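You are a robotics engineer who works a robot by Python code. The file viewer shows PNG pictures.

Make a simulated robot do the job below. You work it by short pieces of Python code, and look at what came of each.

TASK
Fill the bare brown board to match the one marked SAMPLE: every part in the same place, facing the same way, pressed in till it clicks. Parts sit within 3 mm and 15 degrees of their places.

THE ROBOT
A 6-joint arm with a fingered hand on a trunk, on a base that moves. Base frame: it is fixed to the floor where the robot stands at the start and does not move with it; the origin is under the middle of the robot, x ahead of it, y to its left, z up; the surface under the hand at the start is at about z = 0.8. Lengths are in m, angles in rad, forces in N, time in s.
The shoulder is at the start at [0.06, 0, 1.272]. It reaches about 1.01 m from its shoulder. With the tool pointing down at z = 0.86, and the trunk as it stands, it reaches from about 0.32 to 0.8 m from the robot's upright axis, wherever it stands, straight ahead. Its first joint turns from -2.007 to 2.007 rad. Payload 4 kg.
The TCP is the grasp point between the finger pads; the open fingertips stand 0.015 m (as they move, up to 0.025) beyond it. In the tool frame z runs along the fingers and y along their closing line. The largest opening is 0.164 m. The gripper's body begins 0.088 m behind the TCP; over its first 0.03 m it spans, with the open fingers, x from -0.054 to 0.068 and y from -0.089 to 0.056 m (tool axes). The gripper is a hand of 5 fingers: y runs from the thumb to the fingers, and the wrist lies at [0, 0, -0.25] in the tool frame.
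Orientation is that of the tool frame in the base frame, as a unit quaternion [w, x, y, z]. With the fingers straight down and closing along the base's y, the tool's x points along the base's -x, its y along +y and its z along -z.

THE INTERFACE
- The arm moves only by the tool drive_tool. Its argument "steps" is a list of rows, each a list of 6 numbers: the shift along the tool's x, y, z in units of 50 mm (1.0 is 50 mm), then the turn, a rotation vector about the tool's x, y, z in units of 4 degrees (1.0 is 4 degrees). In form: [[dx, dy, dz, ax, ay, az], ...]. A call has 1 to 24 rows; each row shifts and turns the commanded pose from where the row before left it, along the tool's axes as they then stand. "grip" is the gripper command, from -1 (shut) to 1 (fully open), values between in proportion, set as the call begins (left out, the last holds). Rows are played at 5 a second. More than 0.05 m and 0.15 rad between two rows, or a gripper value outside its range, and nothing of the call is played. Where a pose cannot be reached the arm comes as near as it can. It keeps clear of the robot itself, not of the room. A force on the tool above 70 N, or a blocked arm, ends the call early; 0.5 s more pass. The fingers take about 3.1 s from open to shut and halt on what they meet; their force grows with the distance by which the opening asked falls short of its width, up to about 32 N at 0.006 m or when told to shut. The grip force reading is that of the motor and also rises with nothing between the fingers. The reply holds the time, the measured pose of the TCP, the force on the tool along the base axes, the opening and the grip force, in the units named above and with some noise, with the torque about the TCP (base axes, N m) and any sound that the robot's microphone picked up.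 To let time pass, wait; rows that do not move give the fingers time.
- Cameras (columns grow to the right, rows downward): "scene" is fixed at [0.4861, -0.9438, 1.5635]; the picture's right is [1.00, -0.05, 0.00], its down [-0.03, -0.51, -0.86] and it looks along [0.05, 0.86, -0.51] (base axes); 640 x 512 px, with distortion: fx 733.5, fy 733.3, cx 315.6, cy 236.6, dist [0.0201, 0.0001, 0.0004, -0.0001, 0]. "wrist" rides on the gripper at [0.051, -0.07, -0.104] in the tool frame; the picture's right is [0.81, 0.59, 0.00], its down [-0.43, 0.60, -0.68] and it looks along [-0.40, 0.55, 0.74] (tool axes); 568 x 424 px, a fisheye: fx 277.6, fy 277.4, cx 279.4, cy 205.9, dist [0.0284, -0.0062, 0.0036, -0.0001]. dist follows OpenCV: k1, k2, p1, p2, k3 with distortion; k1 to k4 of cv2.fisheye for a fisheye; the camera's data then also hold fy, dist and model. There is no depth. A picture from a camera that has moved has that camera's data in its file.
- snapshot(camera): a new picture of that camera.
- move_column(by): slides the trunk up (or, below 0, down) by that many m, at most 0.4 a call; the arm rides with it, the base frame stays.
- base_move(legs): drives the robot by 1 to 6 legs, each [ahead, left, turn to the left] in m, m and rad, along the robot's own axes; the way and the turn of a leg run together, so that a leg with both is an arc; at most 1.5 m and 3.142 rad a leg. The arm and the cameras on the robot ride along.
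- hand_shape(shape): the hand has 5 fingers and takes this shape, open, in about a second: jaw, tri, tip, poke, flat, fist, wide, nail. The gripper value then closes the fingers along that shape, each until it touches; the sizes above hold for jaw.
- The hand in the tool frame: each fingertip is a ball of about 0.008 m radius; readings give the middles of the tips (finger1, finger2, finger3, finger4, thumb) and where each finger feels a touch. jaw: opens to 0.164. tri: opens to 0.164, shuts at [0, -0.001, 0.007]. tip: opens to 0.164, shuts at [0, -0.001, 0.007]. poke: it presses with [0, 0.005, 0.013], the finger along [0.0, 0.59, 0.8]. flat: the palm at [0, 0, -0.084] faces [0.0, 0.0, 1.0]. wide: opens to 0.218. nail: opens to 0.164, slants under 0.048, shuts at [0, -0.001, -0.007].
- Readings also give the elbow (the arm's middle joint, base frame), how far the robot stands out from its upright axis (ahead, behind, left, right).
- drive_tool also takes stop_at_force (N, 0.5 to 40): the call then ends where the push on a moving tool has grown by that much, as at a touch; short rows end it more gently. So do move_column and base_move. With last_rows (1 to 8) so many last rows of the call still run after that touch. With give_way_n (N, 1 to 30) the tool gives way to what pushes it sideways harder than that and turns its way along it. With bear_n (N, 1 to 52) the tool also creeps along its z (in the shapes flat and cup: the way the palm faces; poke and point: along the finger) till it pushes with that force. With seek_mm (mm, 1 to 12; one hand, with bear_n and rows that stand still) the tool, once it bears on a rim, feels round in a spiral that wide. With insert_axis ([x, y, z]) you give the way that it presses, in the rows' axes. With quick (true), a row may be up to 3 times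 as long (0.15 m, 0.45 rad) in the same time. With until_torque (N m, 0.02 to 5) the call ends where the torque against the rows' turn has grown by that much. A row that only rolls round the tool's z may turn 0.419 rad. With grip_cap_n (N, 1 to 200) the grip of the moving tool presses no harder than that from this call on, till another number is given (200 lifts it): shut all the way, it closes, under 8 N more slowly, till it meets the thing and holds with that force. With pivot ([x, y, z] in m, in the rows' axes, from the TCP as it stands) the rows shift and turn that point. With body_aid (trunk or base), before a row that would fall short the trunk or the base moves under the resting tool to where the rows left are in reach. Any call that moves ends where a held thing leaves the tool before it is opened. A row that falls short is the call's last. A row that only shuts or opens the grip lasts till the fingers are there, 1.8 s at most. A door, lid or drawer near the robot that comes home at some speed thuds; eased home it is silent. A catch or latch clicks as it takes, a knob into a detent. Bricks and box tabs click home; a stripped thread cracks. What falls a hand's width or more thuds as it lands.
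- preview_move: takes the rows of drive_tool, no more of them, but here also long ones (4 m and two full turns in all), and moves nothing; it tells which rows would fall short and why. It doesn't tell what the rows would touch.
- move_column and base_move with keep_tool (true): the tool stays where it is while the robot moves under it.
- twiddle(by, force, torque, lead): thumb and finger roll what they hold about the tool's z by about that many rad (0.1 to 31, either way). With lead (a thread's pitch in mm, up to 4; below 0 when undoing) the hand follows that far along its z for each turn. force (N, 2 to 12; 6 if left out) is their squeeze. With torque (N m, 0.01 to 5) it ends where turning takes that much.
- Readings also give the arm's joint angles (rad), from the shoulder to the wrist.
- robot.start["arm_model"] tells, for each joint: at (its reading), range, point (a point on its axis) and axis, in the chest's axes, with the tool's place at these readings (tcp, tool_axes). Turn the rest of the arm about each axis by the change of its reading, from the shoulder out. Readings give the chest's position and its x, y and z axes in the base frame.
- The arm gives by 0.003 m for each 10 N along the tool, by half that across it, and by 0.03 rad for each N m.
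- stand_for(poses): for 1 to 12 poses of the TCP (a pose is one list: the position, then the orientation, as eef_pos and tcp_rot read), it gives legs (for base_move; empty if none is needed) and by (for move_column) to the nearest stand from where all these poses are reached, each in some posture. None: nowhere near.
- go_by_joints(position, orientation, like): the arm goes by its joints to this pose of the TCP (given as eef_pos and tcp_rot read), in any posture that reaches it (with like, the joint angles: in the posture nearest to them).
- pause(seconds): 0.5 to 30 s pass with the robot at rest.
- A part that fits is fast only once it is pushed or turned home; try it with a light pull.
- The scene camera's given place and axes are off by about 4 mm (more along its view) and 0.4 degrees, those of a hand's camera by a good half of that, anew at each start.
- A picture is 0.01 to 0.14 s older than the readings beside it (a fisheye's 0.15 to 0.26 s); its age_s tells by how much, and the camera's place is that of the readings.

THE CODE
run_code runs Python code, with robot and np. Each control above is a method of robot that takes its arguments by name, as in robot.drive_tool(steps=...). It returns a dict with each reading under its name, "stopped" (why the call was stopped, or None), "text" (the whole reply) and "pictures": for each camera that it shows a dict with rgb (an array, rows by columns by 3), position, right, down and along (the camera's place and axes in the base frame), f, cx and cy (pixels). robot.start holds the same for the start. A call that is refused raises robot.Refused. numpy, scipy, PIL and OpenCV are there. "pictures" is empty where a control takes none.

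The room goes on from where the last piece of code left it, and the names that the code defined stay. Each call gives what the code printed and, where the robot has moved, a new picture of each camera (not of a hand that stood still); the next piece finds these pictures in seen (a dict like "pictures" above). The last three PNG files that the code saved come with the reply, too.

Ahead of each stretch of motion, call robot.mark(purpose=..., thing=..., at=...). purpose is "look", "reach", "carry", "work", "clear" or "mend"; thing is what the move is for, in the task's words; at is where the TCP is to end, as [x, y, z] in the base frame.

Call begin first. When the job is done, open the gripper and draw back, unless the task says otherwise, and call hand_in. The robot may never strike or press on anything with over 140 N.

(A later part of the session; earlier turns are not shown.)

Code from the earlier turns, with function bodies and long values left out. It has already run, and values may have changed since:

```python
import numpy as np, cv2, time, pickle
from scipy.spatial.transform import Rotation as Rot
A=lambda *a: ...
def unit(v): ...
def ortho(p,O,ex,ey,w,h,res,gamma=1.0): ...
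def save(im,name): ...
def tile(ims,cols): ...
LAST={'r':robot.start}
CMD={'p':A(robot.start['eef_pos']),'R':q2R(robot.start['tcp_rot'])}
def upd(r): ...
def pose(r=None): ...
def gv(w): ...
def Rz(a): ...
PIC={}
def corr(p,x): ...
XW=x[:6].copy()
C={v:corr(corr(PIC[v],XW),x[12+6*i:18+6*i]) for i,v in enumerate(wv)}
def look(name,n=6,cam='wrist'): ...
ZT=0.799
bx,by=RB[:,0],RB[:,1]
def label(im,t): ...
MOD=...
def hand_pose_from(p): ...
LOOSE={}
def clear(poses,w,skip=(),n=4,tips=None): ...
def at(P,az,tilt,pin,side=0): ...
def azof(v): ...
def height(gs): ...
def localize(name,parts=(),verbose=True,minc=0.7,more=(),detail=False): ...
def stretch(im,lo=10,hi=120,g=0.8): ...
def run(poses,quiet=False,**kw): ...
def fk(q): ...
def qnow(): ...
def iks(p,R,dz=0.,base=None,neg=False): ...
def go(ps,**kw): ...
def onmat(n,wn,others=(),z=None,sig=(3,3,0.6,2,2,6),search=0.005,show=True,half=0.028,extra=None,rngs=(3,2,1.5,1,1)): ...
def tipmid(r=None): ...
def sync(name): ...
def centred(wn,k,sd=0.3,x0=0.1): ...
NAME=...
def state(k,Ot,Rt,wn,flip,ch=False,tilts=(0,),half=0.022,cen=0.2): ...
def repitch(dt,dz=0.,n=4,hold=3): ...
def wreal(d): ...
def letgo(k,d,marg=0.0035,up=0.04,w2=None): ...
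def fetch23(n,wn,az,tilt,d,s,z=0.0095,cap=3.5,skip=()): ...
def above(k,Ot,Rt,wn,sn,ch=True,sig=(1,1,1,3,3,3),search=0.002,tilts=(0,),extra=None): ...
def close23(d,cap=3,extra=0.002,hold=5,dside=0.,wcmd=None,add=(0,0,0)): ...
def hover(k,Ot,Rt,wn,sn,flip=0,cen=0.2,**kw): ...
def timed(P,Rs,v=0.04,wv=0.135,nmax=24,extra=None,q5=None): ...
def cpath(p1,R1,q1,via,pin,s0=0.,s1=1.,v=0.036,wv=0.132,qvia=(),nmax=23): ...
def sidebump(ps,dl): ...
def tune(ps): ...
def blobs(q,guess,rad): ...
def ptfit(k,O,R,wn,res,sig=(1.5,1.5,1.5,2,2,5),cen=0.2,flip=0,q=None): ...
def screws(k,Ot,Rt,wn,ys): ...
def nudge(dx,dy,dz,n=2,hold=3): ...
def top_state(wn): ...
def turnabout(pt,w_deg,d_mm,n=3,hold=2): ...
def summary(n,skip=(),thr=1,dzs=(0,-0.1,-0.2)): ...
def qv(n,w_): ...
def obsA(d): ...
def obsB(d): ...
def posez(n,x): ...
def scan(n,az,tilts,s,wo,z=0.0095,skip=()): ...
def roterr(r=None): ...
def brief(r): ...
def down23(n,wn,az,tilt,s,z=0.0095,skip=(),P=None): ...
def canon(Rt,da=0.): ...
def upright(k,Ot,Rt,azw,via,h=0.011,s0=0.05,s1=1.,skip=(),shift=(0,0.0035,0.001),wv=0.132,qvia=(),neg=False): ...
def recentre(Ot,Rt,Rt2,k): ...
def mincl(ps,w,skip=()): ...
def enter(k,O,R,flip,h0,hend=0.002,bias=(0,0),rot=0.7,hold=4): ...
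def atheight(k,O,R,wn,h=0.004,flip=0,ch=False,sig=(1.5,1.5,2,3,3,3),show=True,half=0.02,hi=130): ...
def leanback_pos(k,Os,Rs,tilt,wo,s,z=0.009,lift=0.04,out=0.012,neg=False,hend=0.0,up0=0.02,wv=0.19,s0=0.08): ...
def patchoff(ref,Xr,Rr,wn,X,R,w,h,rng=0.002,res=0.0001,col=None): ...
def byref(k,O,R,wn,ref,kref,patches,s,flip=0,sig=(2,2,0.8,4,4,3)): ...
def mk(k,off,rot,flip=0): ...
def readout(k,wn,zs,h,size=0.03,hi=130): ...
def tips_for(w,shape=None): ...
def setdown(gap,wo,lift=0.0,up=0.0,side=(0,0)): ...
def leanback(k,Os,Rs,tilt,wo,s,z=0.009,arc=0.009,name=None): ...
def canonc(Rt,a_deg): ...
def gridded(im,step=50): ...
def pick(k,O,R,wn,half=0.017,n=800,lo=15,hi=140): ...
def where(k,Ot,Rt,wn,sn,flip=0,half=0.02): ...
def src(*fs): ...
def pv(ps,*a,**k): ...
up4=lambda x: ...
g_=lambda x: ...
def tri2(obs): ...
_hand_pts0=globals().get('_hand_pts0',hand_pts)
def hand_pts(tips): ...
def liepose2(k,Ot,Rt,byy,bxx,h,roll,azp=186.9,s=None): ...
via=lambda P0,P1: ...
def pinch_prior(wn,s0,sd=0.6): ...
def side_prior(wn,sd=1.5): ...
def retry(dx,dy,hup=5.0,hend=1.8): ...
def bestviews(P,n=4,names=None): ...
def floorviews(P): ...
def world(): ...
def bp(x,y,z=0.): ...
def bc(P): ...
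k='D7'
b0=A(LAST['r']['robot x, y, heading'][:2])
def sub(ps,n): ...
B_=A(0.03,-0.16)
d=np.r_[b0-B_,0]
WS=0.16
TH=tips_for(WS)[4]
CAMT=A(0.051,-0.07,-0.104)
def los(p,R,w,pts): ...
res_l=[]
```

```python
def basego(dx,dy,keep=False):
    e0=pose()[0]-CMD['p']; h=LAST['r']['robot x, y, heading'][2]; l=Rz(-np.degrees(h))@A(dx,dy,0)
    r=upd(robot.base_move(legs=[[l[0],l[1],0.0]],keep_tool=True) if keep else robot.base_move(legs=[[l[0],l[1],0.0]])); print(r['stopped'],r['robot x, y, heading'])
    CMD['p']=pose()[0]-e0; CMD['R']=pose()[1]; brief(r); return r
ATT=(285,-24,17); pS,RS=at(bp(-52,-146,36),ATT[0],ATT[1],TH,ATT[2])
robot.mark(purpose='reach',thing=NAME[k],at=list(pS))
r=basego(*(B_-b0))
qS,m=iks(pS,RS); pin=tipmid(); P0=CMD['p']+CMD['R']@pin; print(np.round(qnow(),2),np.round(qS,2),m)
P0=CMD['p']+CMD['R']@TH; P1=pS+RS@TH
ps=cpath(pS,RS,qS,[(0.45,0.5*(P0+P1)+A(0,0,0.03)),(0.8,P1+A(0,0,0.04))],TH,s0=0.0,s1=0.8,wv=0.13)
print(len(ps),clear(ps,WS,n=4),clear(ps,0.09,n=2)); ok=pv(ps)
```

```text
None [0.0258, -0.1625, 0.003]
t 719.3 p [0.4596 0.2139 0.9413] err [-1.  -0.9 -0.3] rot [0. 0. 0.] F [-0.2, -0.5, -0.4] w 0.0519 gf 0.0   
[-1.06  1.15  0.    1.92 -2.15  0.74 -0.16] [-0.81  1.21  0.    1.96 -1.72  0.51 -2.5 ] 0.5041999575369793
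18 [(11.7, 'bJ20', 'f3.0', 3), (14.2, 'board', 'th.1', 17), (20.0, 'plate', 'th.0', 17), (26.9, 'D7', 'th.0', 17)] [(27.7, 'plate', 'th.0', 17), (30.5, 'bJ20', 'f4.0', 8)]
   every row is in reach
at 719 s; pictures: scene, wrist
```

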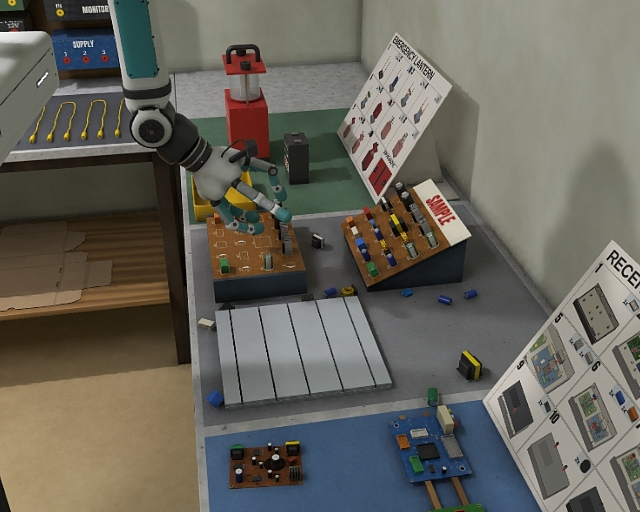

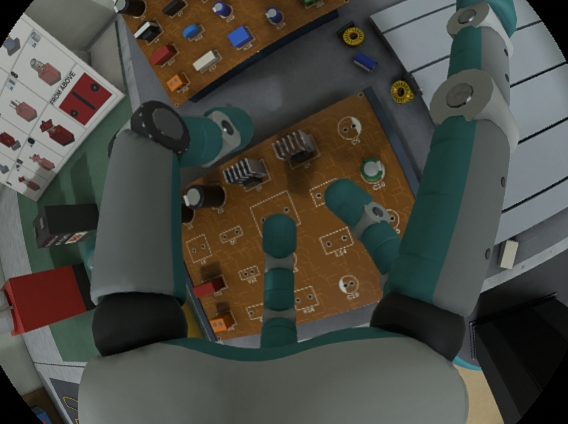

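```python
import io,contextlib
_loc0=globals().get('_loc0',localize)
def localize(name,parts=(),verbose=True,**kw):
    p0=PIC[name]['position'].copy(); c=PIC[name]; best=None
    offs=[A(0,0,0)]+[A(c['right'])*a+A(c['down'])*b for rad in (0.0025,0.005) for a,b in rad*A([(1,0),(-1,0),(0,1),(0,-1),(.7,.7),(-.7,.7),(.7,-.7),(-.7,-.7)])]
    for i,o_ in enumerate(offs):
        PIC[name]['position']=p0+o_; f=io.StringIO()
        with contextlib.redirect_stdout(f): _loc0(name,parts,verbose=True,**kw)
        t=f.getvalue(); n_=0 if 'too few' in t else int(t.split()[2])
        if best is None or n_>best[0]: best=(n_,C[name],t,o_)
        if n_>=6: break
    PIC[name]['position']=p0
    if best[0]==0: C[name]=corr(PIC[name],XW); print('localize: too few'); return False
    C[name]=best[1]
    if verbose: print(best[2].strip(),'' if not best[3].any() else 'pre %s'%np.round(best[3]*1e3,1))
    return True
look('W114',10); okl=localize('W114'); hp,hR=hand_pose_from(C['W114']); print(np.round((hp-CMD['p'])*1e3,1),np.round(np.degrees(Rot.from_matrix(hR@CMD['R'].T).as_rotvec()),2))
if okl:
    sync('W114'); P0=CMD['p']+CMD['R']@TH
    ps=cpath(pS,RS,qS,[(0.45,0.5*(P0+P1)+A(0,0,0.035)),(0.8,P1+A(0,0,0.04))],TH,s0=0.0,s1=0.8,wv=0.13); cl=clear(ps,WS,n=2); print(cl)
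    if cl[0][0]>8 and pv(ps):
        r=go(ps+[ps[-1]],grip=gv(WS)); print(np.round(A(r['fingertips'])*1e3,1).tolist())
        look('W115',12); look('S77',6,'scene'); localize('W115'); hp,hR=hand_pose_from(C['W115']); print(np.round((hp-CMD['p'])*1e3,1))
        onmat('D7','W115',['S77'],half=0.035,search=0.003)
```

```text
localize n 11 ['C19', 'C5', 'D7', 'K18', 'L14', 'L9', 'T8', 'V12'] shift mm [ 2.38  1.07 -1.01] rot mrad [-1.1 -1.2  0.5] px med 0.13 max 0.32 
[ 0.8  1.  -1.3] [0.04 0.06 0.02]
[(13.3, 'bJ20', 'f3.0', 3), (14.2, 'board', 'th.1', 17)]
   every row is in reach
t 723.8 p [0.4339 0.0327 0.8779] err [-2.9 -2.5  1. ] rot [-0.2 -0.1 -0.1] F [0.4, -0.7, -0.3] w 0.1599 gf 0.0   
  q [-0.82, 1.199, 0.0, 1.981, -1.733, 0.515, -2.473]
[[112.7, -36.3, -10.9], [52.2, 70.8, 7.1], [-52.0, 71.4, 6.9], [-113.0, -37.2, -11.1], [0.4, -87.6, 7.2]]
localize: too few
[-2.2 -0.9  0.5]
D7 centre [0.3903 0.1063 0.8016] moved [1.3 0.3 0.1] az -121.4 pitch -0.5 roll 0.1 score 0.46
at 724 s; pictures: scene, wrist, a.png
```

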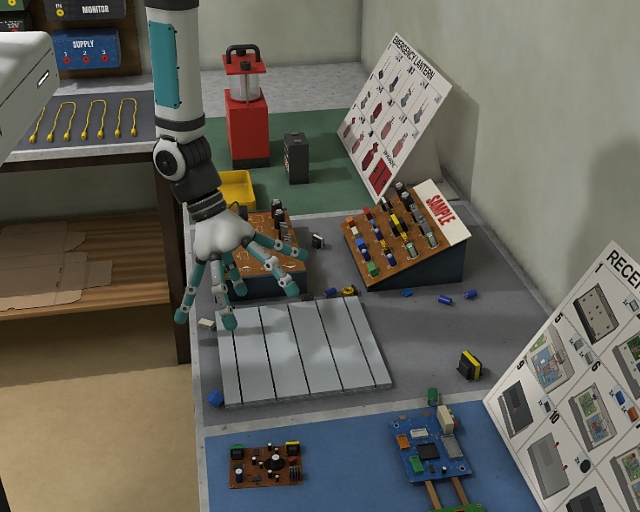

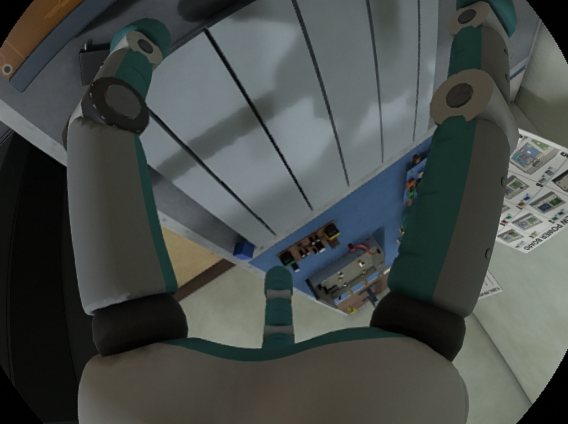

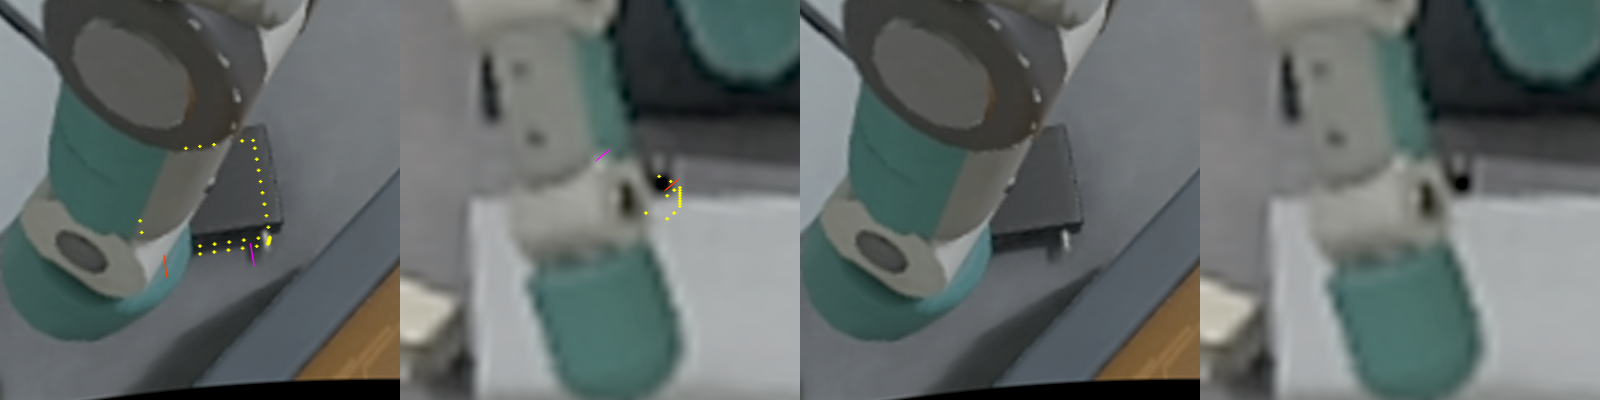

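```python
def tocmd(wn,d=(0,0,0)):
    hp,hR=hand_pose_from(C[wn]); C[wn]=dict(C[wn]); dd=CMD['p']+A(d)-hp
    for kk in ('position','tcp'):
        if kk in C[wn]: C[wn][kk]=A(C[wn][kk])+dd
    print('moved',np.round(dd*1e3,1),np.round((hand_pose_from(C[wn])[0]-CMD['p'])*1e3,1))
def top(wn,cx,cy,z,size=0.09,n=900,lo=10,hi=170,parts=()):
    """top view in board axes (far = up, left = left) at height z mm over the mat, with a 10 mm grid"""
    im=stretch(ortho(C[wn],bp(cx,cy,z),-by,-bx,size,size,size/n),lo,hi,0.8).copy(); s_=size/n*1e3
    uv=lambda x,y:(int(n/2-(y-cy)/s_),int(n/2-(x-cx)/s_))
    for x in range(int(np.ceil((cx-size*500)/10)*10),int(cx+size*500),10):
        cv2.putText(im,str(x),(2,uv(x,0)[1]+4),0,0.45,(255,0,255),1)
        for y in range(int(np.ceil((cy-size*500)/10)*10),int(cy+size*500),10): cv2.circle(im,uv(x,y),1,(255,0,255),-1)
    for y in range(int(np.ceil((cy-size*500)/10)*10),int(cy+size*500),10): cv2.putText(im,str(y),(uv(0,y)[0]-18,n-6),0,0.45,(255,0,255),1)
    return im
tocmd('W115')
save(tile([label(top('W115',-85,-145,z),'z%d'%z) for z in (0,5)],2),'a.png')
save(tile([label(top('W115',-85,-145,z),'z%d'%z) for z in (14.5,45.5)],2),'b.png')
```

```text
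moved [ 2.2  0.9 -0.5] [0. 0. 0.]
at 724 s; pictures: a.png, b.png
```

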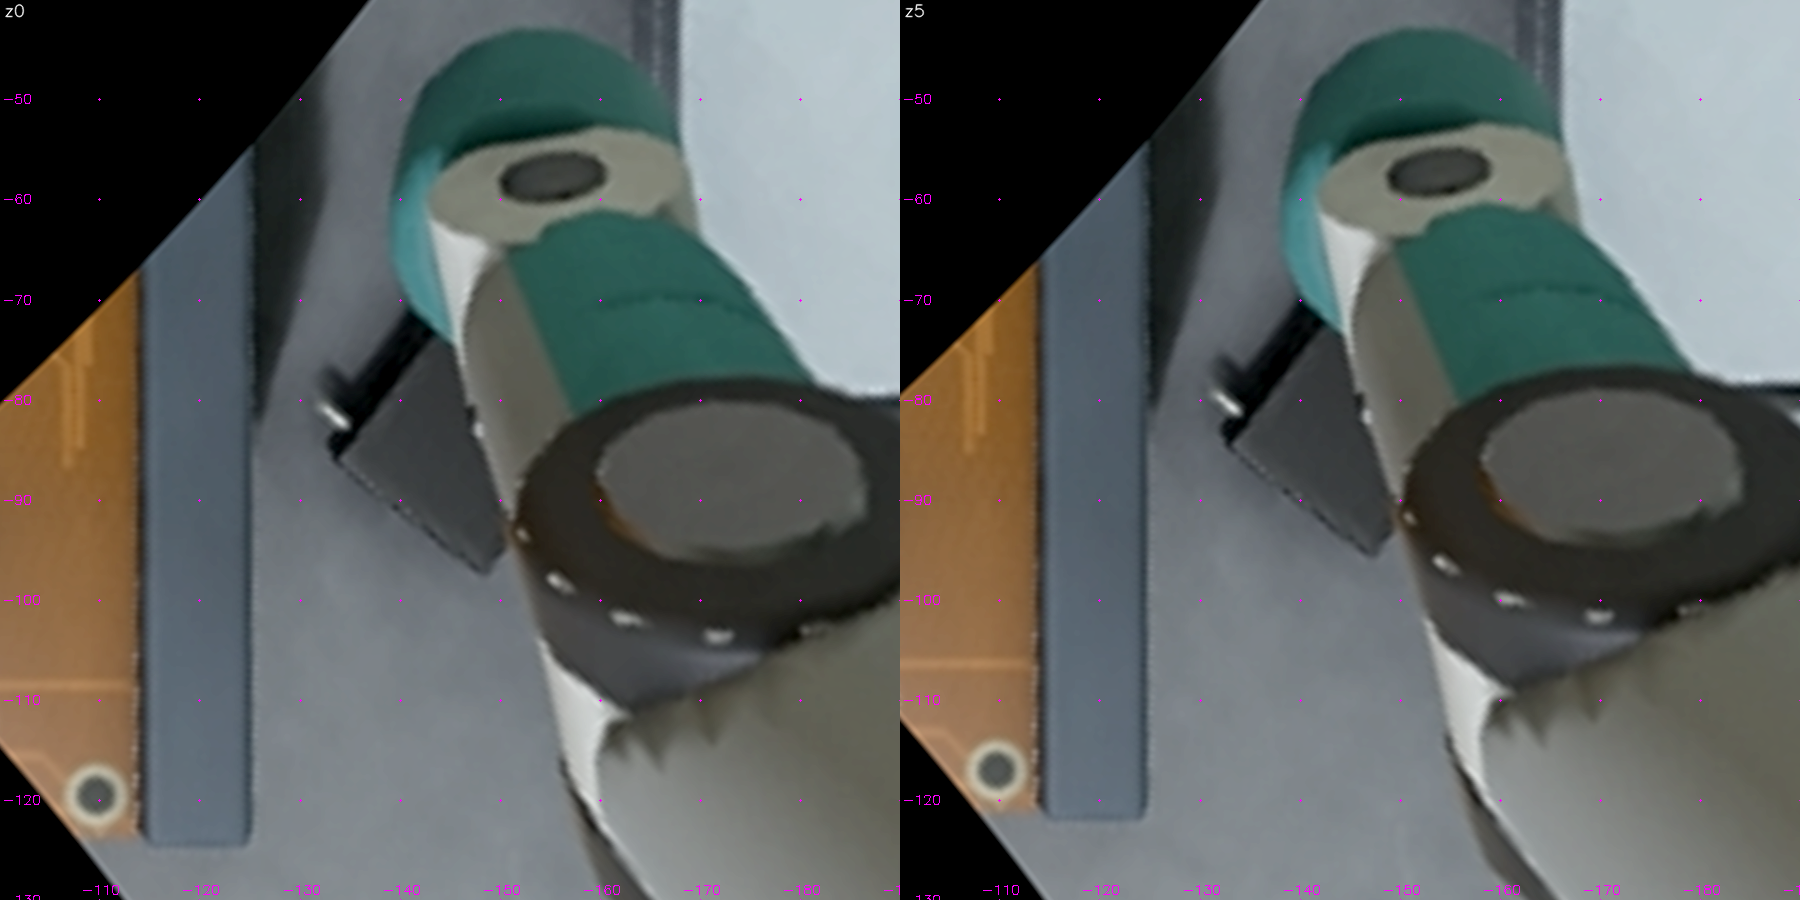

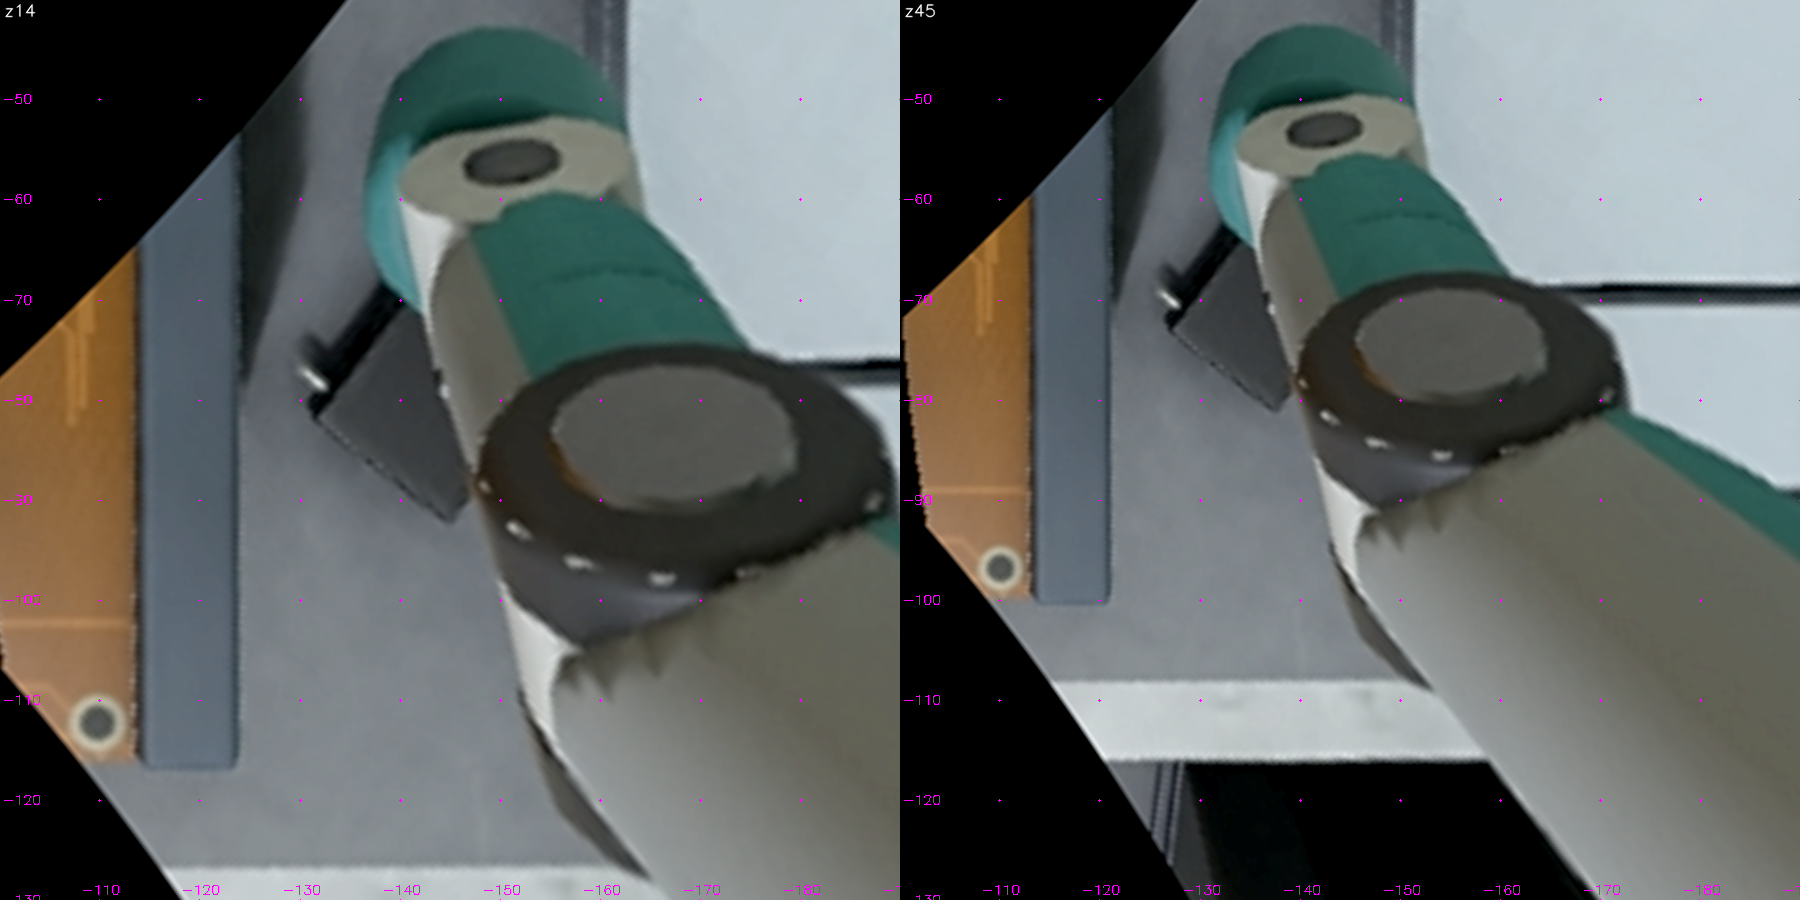

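```python
def setloose(n,cx,cy,azb,zc=None):
    o=LOOSE[n]; h=height(MOD[o['k']]['g'])/1e3; c=o['O']+o['R'][:,2]*h/2; R=Rz(azb+6.9-azof(o['R'][:,2]))@o['R']; c2=bp(cx,cy); c2[2]=c[2] if zc is None else ZT+zc/1e3
    o.update(O=c2-R[:,2]*h/2,R=R)
setloose('D7',-81.4,-147,232,2.5)
THr=A(LAST['r']['fingertips'])[4]
def thumb(pts,att=None,hold=1,**kw):
    att=att or ATT; ps=[at(bp(*x),att[0],att[1],THr,att[2]) for x in pts]; return run(ps+[ps[-1]]*hold,**kw)
print(clear([at(bp(*x),ATT[0],ATT[1],THr,ATT[2]) for x in ((-53,-151,20),(-54,-152.8,10.3))],WS,n=4))
robot.mark(purpose='reach',thing=NAME[k],at=list(at(bp(-55,-152.8,10.3),ATT[0],ATT[1],THr,ATT[2])[0]))
r=thumb([(-52.5,-149,28),(-53,-151.5,19),(-54,-152.6,13),(-55,-152.8,10.3)],hold=2)
```

```text
[(2.2, 'table', 'th.0', 1), (3.1, 'plate', 'th.0', 1), (7.1, 'D7', 'th.0', 1), (15.6, 'board', 'th.1', 0)]
t 725.1 p [0.4319 0.0266 0.8525] err [-2.2 -1.7  1.4] rot [-0.2 -0.1 -0.1] F [0.16, -0.17, -0.21] w 0.1599 gf 0.0
at 725 s; pictures: scene, wrist
```

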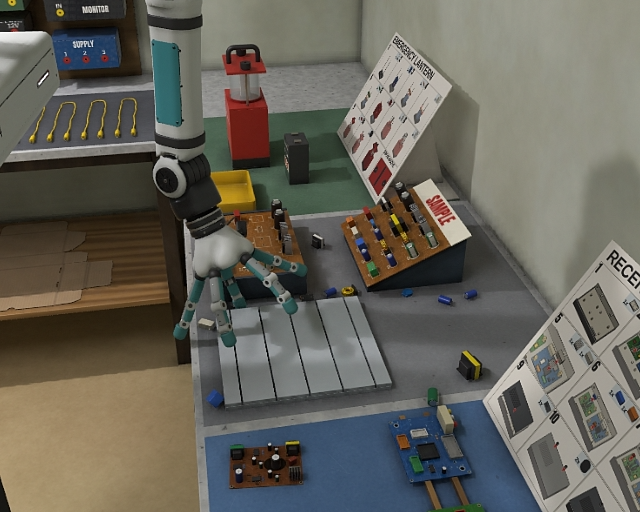

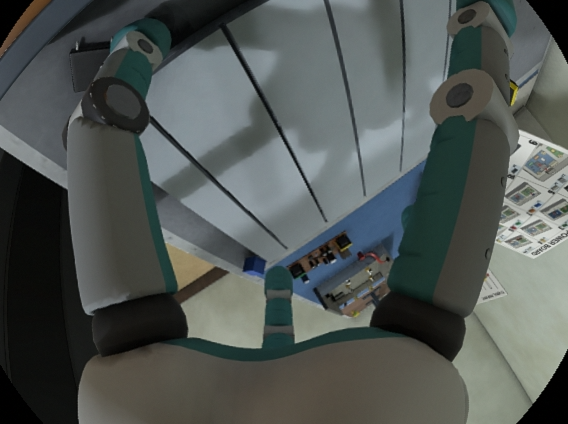

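```python
robot.mark(purpose='work',thing=NAME[k],at=list(at(bp(-82,-153.3,9.3),ATT[0],ATT[1],THr,ATT[2])[0]))
r=thumb([(x_,-153.3,9.3) for x_ in (-58,-62,-66,-70,-74,-78,-82)],hold=2)
look('W116',8); tocmd('W116'); save(tile([label(top('W116',-95,-145,z),'z%d'%z) for z in (5,)],1),'a.png')
```

```text
t 727.0 p [0.4042 0.022  0.8517] err [-3.2 -2.6  1.6] rot [-0.2 -0.1 -0.1] F [0.27, 0.25, 0.05] w 0.1599 gf 0.2   
moved [ 2.7  1.2 -1.4] [0. 0. 0.]
at 727 s; pictures: scene, wrist, a.png
```

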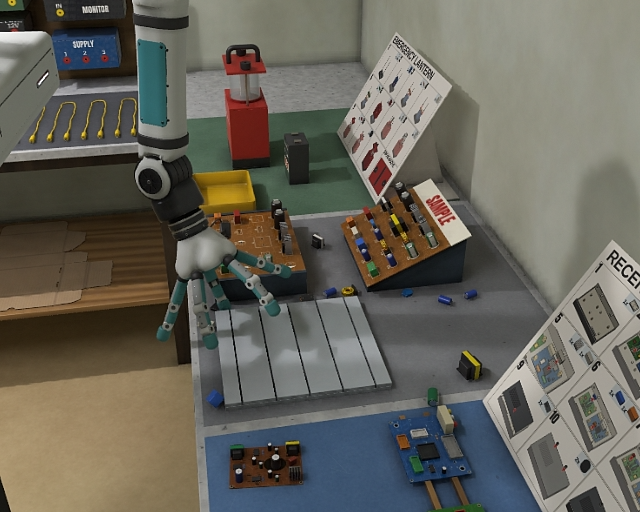

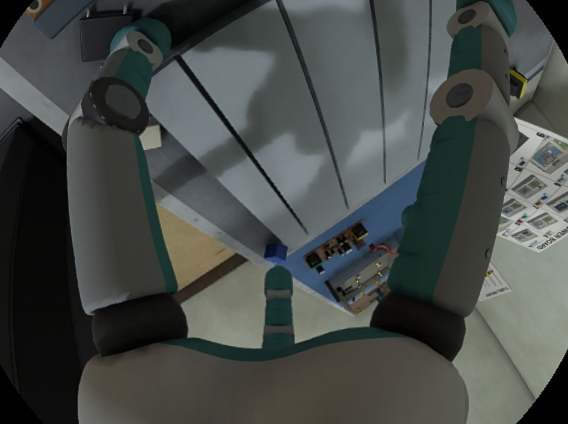

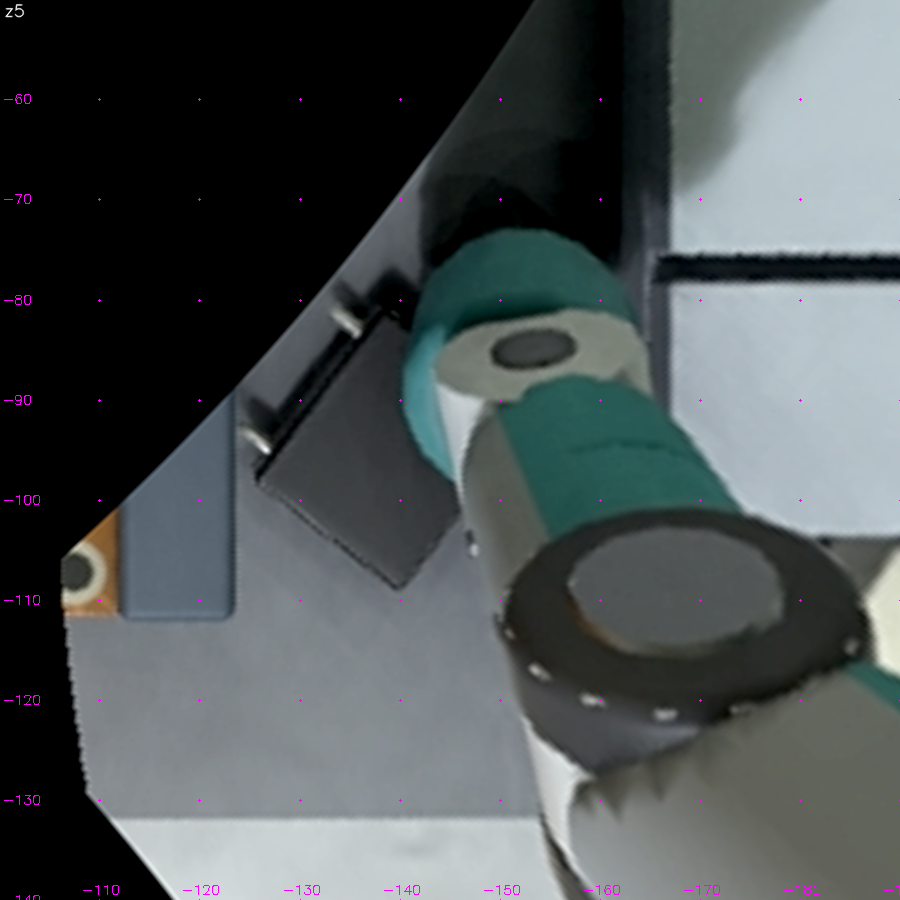

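```python
setloose('D7',-95,-139.3,232)
robot.mark(purpose='work',thing=NAME[k],at=list(at(bp(-98,-153,9.0),ATT[0],ATT[1],THr,ATT[2])[0]))
r=thumb([(x_,-153,9.0) for x_ in (-85,-88.5,-92,-95,-98)],hold=2)
look('W117',8); tocmd('W117'); save(tile([label(top('W117',-110,-145,z),'z%d'%z) for z in (5,)],1),'a.png')
```

```text
t 728.5 p [0.3883 0.0204 0.8524] err [-3.1 -2.6  2.6] rot [-0.2 -0.1 -0.1] F [-0.17, -0.26, 0.1] w 0.1599 gf 0.0   
moved [ 2.2 -0.  -2.1] [ 0. -0.  0.]
at 729 s; pictures: scene, wrist, a.png
```

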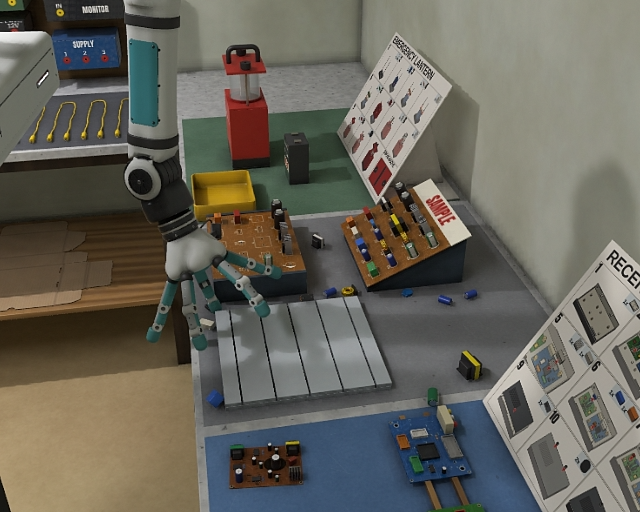

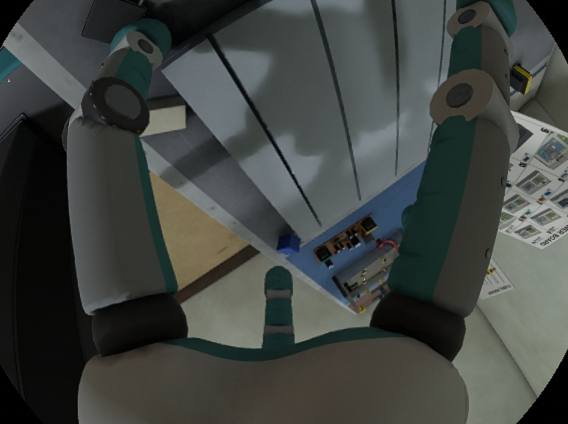

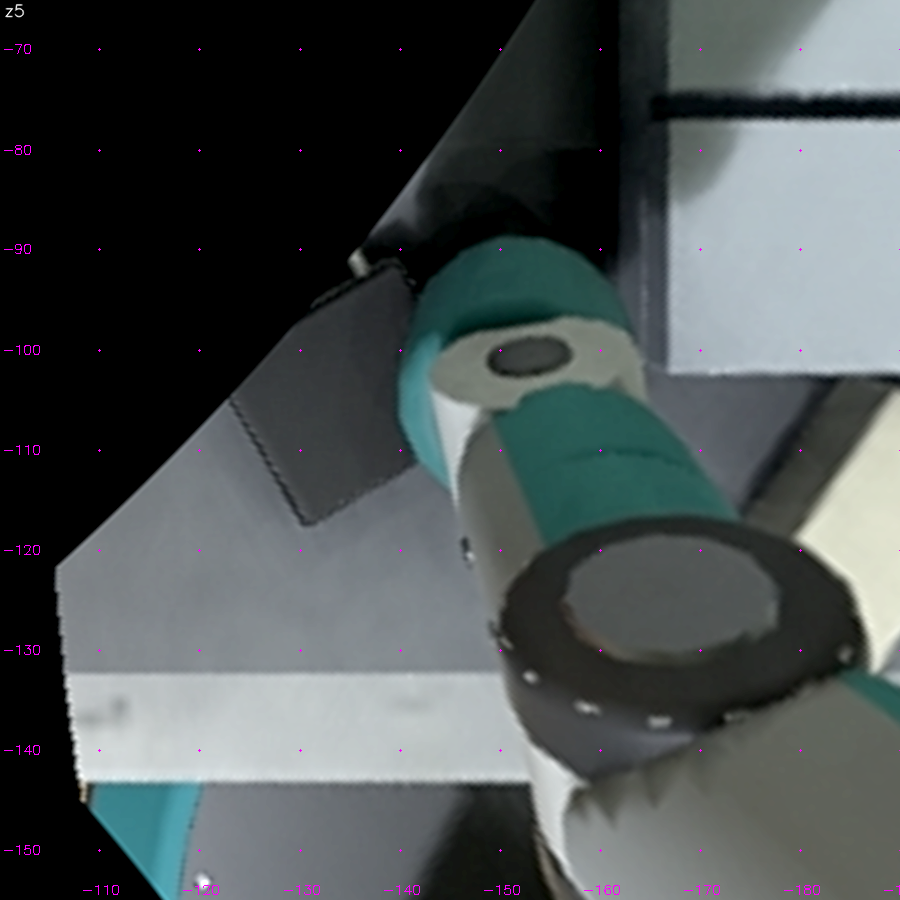

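```python
setloose('D7',-104.3,-135.1,210)
print(clear([at(bp(*x),ATT[0],ATT[1],THr,ATT[2]) for x in ((-100,-146,17),(-102,-139.5,15),(-102,-139.5,12.5),(-122,-146,12.5))],WS,skip=['D7','table'],n=3))
robot.mark(purpose='work',thing=NAME[k],at=list(at(bp(-122,-146,12.5),ATT[0],ATT[1],THr,ATT[2])[0]))
r=thumb([(-97.5,-153,13),(-99,-149,17),(-101.5,-142,17),(-102,-139.5,14.5),(-102,-139.5,12.6)],hold=3)
```

```text
[(7.4, 'board', 'th.1', 1), (10.3, 'plate', 'th.0', 0), (19.2, 'F17', 'th.0', 3)]
t 730.4 p [0.3825 0.0348 0.8563] err [-3.3 -1.1  2.9] rot [ 0.4 -0.   0.1] F [0.39, -0.12, 4.8] w 0.1609 gf 0.0   {5: [-5.0, -94.3, 14.2]}
at 730 s; pictures: scene, wrist
```

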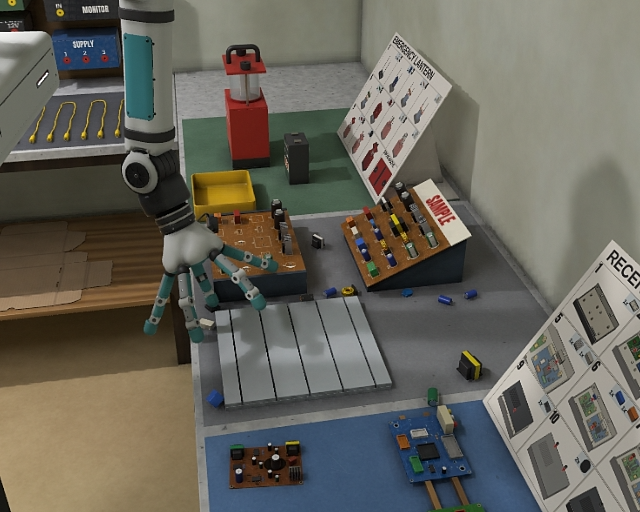

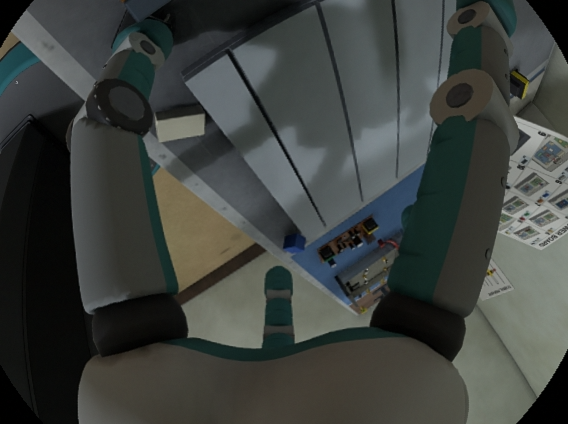

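```python
r=thumb([(-102,-139.5,13.5)]+[(-102-19*s_,-139.5-7*s_,13.5) for s_ in (0.12,0.3,0.5,0.7,0.88,1)],hold=2)
look('W118',8); tocmd('W118'); save(tile([label(top('W118',-120,-145,z),'z%d'%z) for z in (5,)],1),'a.png')
```

```text
t 732.5 p [0.3645 0.0246 0.8578] err [-3.3 -2.1  3.5] rot [0.2 0.1 0. ] F [-0.13, 0.36, 2.73] w 0.1608 gf 0.1   {5: [-2.9, -94.6, 12.9]}
moved [ 1.7  0.4 -3.1] [ 0. -0.  0.]
at 733 s; pictures: scene, wrist, a.png
```

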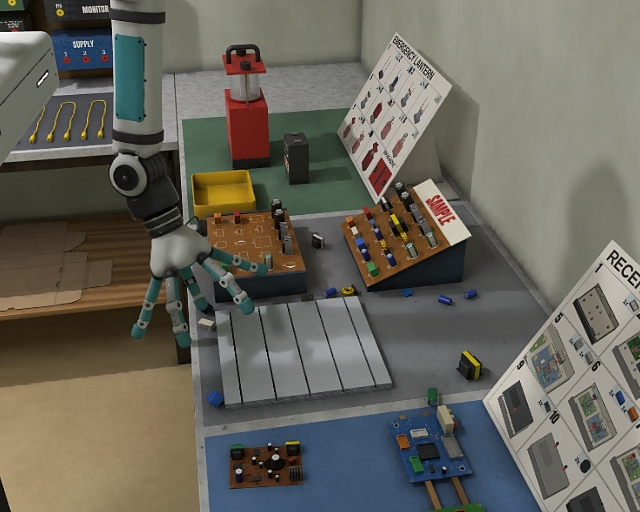

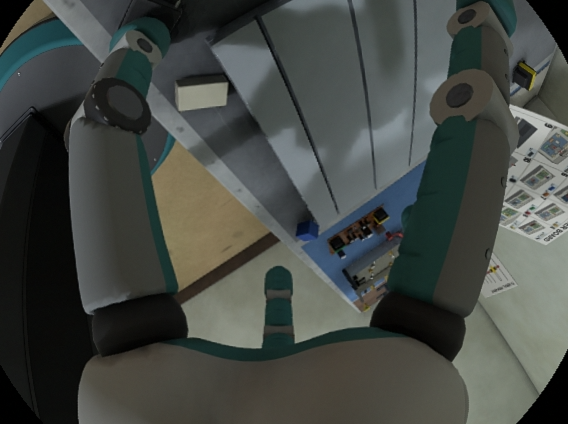

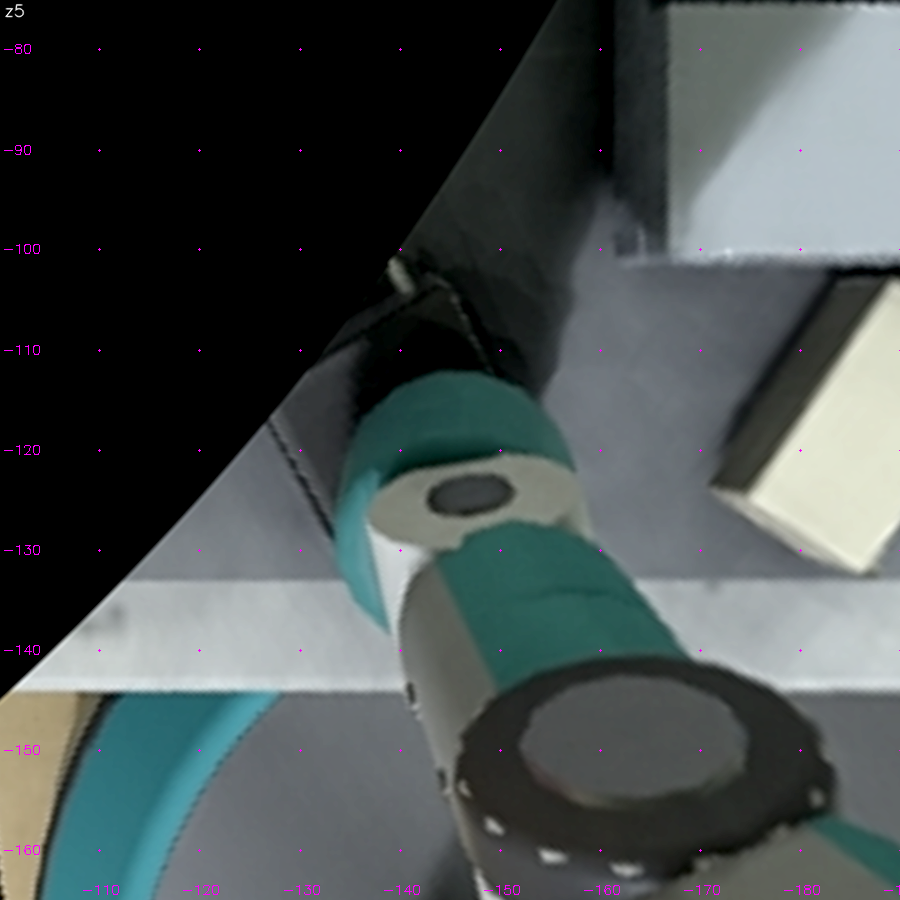

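```python
setloose('D7',-116.1,-139.3,209)
def pushsim(st,path,mu,c,r=8.3,hl=9.,hw=10.75,step=0.1):
    x=A(st[:2],dtype=float) if False else np.array(st[:2],float); th=np.radians(st[2]); path=np.array(path,float); tr=[]
    for a,b in zip(path[:-1],path[1:]):
        n_=max(1,int(np.linalg.norm(b-a)/step)); v=(b-a)/n_
        for i in range(n_):
            f=a+v*(i+1); Rm=np.array([[np.cos(th),-np.sin(th)],[np.sin(th),np.cos(th)]]); fl=Rm.T@(f-x); cp=np.clip(fl,[-hl,-hw],[hl,hw]); dd=np.linalg.norm(fl-cp)
            if dd>=r or dd<1e-6: continue
            n=(cp-fl)/dd; t=np.array([-n[1],n[0]]); pen=r-dd; J=np.array([-cp[1],cp[0]]); M=np.eye(2)+np.outer(J,J)/c**2
            vl=Rm.T@v; vc=n*pen+t*(vl@t)*min(1,pen/max(vl@n,1e-9)); F=np.linalg.solve(M,vc)
            if abs(F@t)>mu*(F@n): F=n+t*mu*np.sign(F@t); F*=pen/((M@F)@n)
            x=x+Rm@F; th+=(J@F)/c**2
    return np.r_[x,np.degrees(th)]
obs_=[((-81.4,-147,232),[(-58,-153.3),(-82,-153.3)],(-95,-139.3,232)),((-95,-139.3,232),[(-82,-153.3),(-98,-153)],(-104.3,-135.1,210))]
best=min(((sum((((pushsim(a,b,mu,c,r)-A(*e))*A(1,1,0.25))**2).sum() for a,b,e in obs_)),mu,c,r) for mu in (0.1,0.15,0.2,0.25,0.3,0.35,0.4,0.5,0.7) for c in (8,10,12,14) for r in (7.5,8.3,9)); print(best)
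_,mu_,c_p,r_p=best
for a,b,e in obs_: print(np.round(pushsim(a,b,mu_,c_p,r_p),1),e)
for s0 in ((-110.8,-159.6),(-112,-160.3)):
  for az in (140,150,160,170):
    print(s0,az,[np.round(pushsim((-116.1,-139.3,209),[s0,A(s0)+L*A(np.cos(np.radians(az)),np.sin(np.radians(az)))],mu_,c_p,r_p)).tolist() for L in (12,16,20,24)])
```

```text
(np.float64(6.759536970920168), 0.2, 14, 8.3)
[ -96.  -140.3  230.7] (-95, -139.3, 232)
[-103.2 -133.5  213.7] (-104.3, -135.1, 210)
(-110.8, -159.6) 140 [[-120.0, -132.0, 193.0], [-121.0, -130.0, 188.0], [-122.0, -127.0, 183.0], [-123.0, -125.0, 178.0]]
(-110.8, -159.6) 150 [[-120.0, -134.0, 194.0], [-121.0, -132.0, 188.0], [-121.0, -130.0, 184.0], [-121.0, -129.0, 179.0]]
(-110.8, -159.6) 160 [[-119.0, -135.0, 195.0], [-120.0, -134.0, 191.0], [-120.0, -133.0, 189.0], [-120.0, -133.0, 189.0]]
(-110.8, -159.6) 170 [[-118.0, -136.0, 198.0], [-118.0, -136.0, 198.0], [-118.0, -136.0, 198.0], [-118.0, -136.0, 198.0]]
(-112, -160.3) 140 [[-120.0, -133.0, 192.0], [-121.0, -130.0, 186.0], [-121.0, -128.0, 181.0], [-122.0, -126.0, 176.0]]
(-112, -160.3) 150 [[-119.0, -134.0, 193.0], [-120.0, -132.0, 187.0], [-120.0, -131.0, 183.0], [-120.0, -130.0, 180.0]]
(-112, -160.3) 160 [[-119.0, -135.0, 195.0], [-119.0, -134.0, 192.0], [-119.0, -134.0, 192.0], [-119.0, -134.0, 192.0]]
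(-112, -160.3) 170 [[-118.0, -137.0, 201.0], [-118.0, -137.0, 201.0], [-118.0, -137.0, 201.0], [-118.0, -137.0, 201.0]]
at 733 s; pictures: none, as the robot has not moved
```

```python
robot.mark(purpose='work',thing=NAME[k],at=list(at(bp(-127,-138.5,13.5),ATT[0],ATT[1],THr,ATT[2])[0]))
r=thumb([(-120.5,-146,16.5),(-116,-143,17.5),(-113,-140.5,15.5),(-113,-140.5,13.4)]+[(-113-14*s_,-140.5+2*s_,13.4) for s_ in (0.1,0.3,0.55,0.8,1)],hold=1)
r=thumb([(-127,-138.7,16.5),(-124.5,-147,18),(-121,-156,17.5),(-120,-159,15)],hold=2)
look('W119',8); tocmd('W119'); save(tile([label(top('W119',-120,-145,z),'z%d'%z) for z in (5,)],1),'a.png')
```

```text
t 734.6 p [0.3586 0.0335 0.8569] err [-2.3 -0.4  2.7] rot [ 0.4 -0.2  0. ] F [0.7, 0.1, 3.4] w 0.1606 gf 0.1   {5: [-5.3, -94.6, 13.5]}
t 735.9 p [0.367  0.0135 0.8568] err [-3.3 -0.9  1. ] rot [-0.1 -0.1  0. ] F [0.25, 0.29, -0.36] w 0.1607 gf 0.1   
moved [ 2.  -1.  -1.8] [0. 0. 0.]
at 736 s; pictures: scene, wrist, a.png
```

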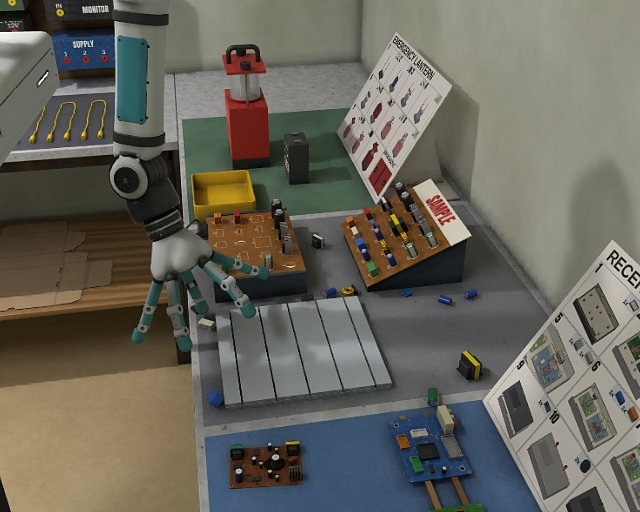

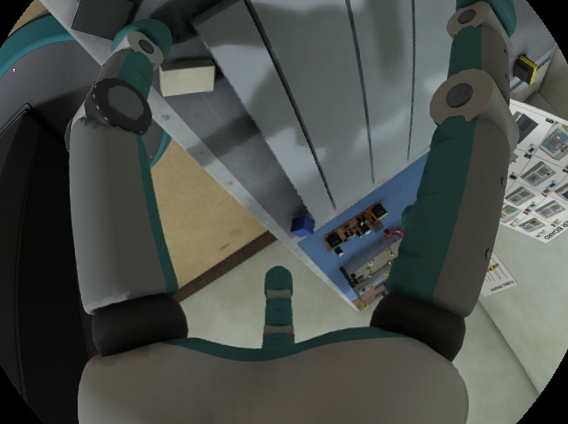

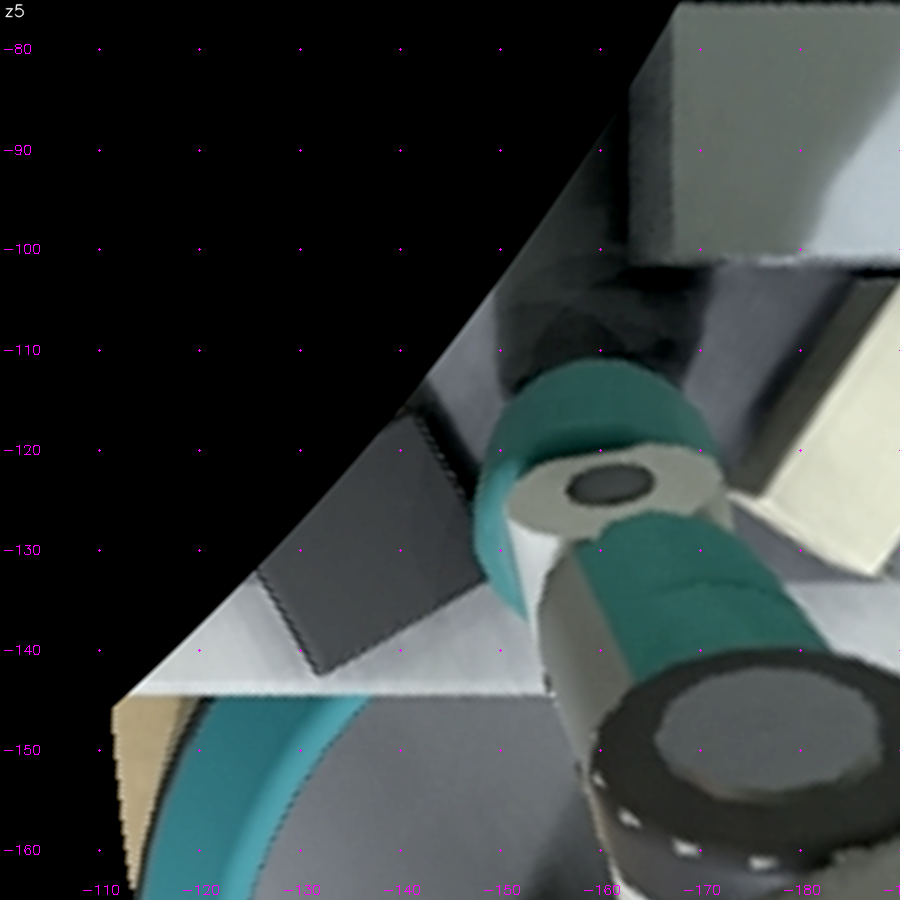

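```python
setloose('D7',-129.35,-136.6,210)
for s0 in ((-124.5,-158.3),(-126,-159)):
  for az in (110,120,130,140):
    for mu,c in ((0.2,14),(0.5,11)):
        print(s0,az,mu,[np.round(pushsim((-129.35,-136.6,210),[s0,A(s0)+L*A(np.cos(np.radians(az)),np.sin(np.radians(az)))],mu,c)).tolist() for L in (12,16,20)])
```

```text
(-124.5, -158.3) 110 0.2 [[-132.0, -128.0, 202.0], [-132.0, -124.0, 199.0], [-133.0, -120.0, 196.0]]
(-124.5, -158.3) 110 0.5 [[-131.0, -127.0, 200.0], [-131.0, -124.0, 196.0], [-132.0, -120.0, 192.0]]
(-124.5, -158.3) 120 0.2 [[-132.0, -128.0, 199.0], [-133.0, -125.0, 194.0], [-134.0, -122.0, 189.0]]
(-124.5, -158.3) 120 0.5 [[-131.0, -128.0, 196.0], [-132.0, -125.0, 189.0], [-133.0, -122.0, 182.0]]
(-124.5, -158.3) 130 0.2 [[-133.0, -129.0, 196.0], [-134.0, -127.0, 190.0], [-135.0, -124.0, 184.0]]
(-124.5, -158.3) 130 0.5 [[-132.0, -130.0, 191.0], [-133.0, -127.0, 183.0], [-134.0, -124.0, 175.0]]
(-124.5, -158.3) 140 0.2 [[-133.0, -131.0, 194.0], [-134.0, -128.0, 188.0], [-135.0, -126.0, 183.0]]
(-124.5, -158.3) 140 0.5 [[-132.0, -131.0, 188.0], [-133.0, -129.0, 179.0], [-134.0, -127.0, 172.0]]
(-126, -159) 110 0.2 [[-131.0, -128.0, 199.0], [-132.0, -124.0, 196.0], [-133.0, -121.0, 192.0]]
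(-126, -159) 110 0.5 [[-130.0, -128.0, 198.0], [-130.0, -124.0, 192.0], [-130.0, -121.0, 186.0]]
(-126, -159) 120 0.2 [[-132.0, -129.0, 197.0], [-132.0, -125.0, 191.0], [-133.0, -122.0, 185.0]]
(-126, -159) 120 0.5 [[-131.0, -129.0, 193.0], [-131.0, -126.0, 185.0], [-132.0, -123.0, 177.0]]
(-126, -159) 130 0.2 [[-132.0, -130.0, 194.0], [-133.0, -127.0, 187.0], [-134.0, -125.0, 181.0]]
(-126, -159) 130 0.5 [[-131.0, -130.0, 189.0], [-132.0, -128.0, 180.0], [-133.0, -125.0, 171.0]]
(-126, -159) 140 0.2 [[-133.0, -131.0, 193.0], [-133.0, -129.0, 186.0], [-134.0, -127.0, 181.0]]
(-126, -159) 140 0.5 [[-132.0, -132.0, 187.0], [-133.0, -130.0, 178.0], [-133.0, -128.0, 170.0]]
at 736 s; pictures: none, as the robot has not moved
```

```python
u_=A(np.cos(np.radians(132)),np.sin(np.radians(132)))
pts=[(-123.5,-159.2,12),(-126,-159,9.6)]+[(-126+u_[0]*L,-159+u_[1]*L,9.3) for L in (3,6.5,10,13.5,16,17.5)]
robot.mark(purpose='work',thing=NAME[k],at=list(at(bp(*pts[-1]),ATT[0],ATT[1],THr,ATT[2])[0]))
r=thumb(pts,hold=2)
look('W120',8); tocmd('W120'); save(tile([label(top('W120',-130,-135,z),'z%d'%z) for z in (5,)],1),'a.png')
```

```text
t 738.3 p [0.3485 0.0235 0.8514] err [-2.7 -1.7  1.3] rot [-0.  0.  0.] F [0.18, 0.12, 0.12] w 0.16 gf 0.2   
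moved [ 3.4  0.3 -0.4] [ 0.  0. -0.]
at 738 s; pictures: scene, wrist, a.png
```

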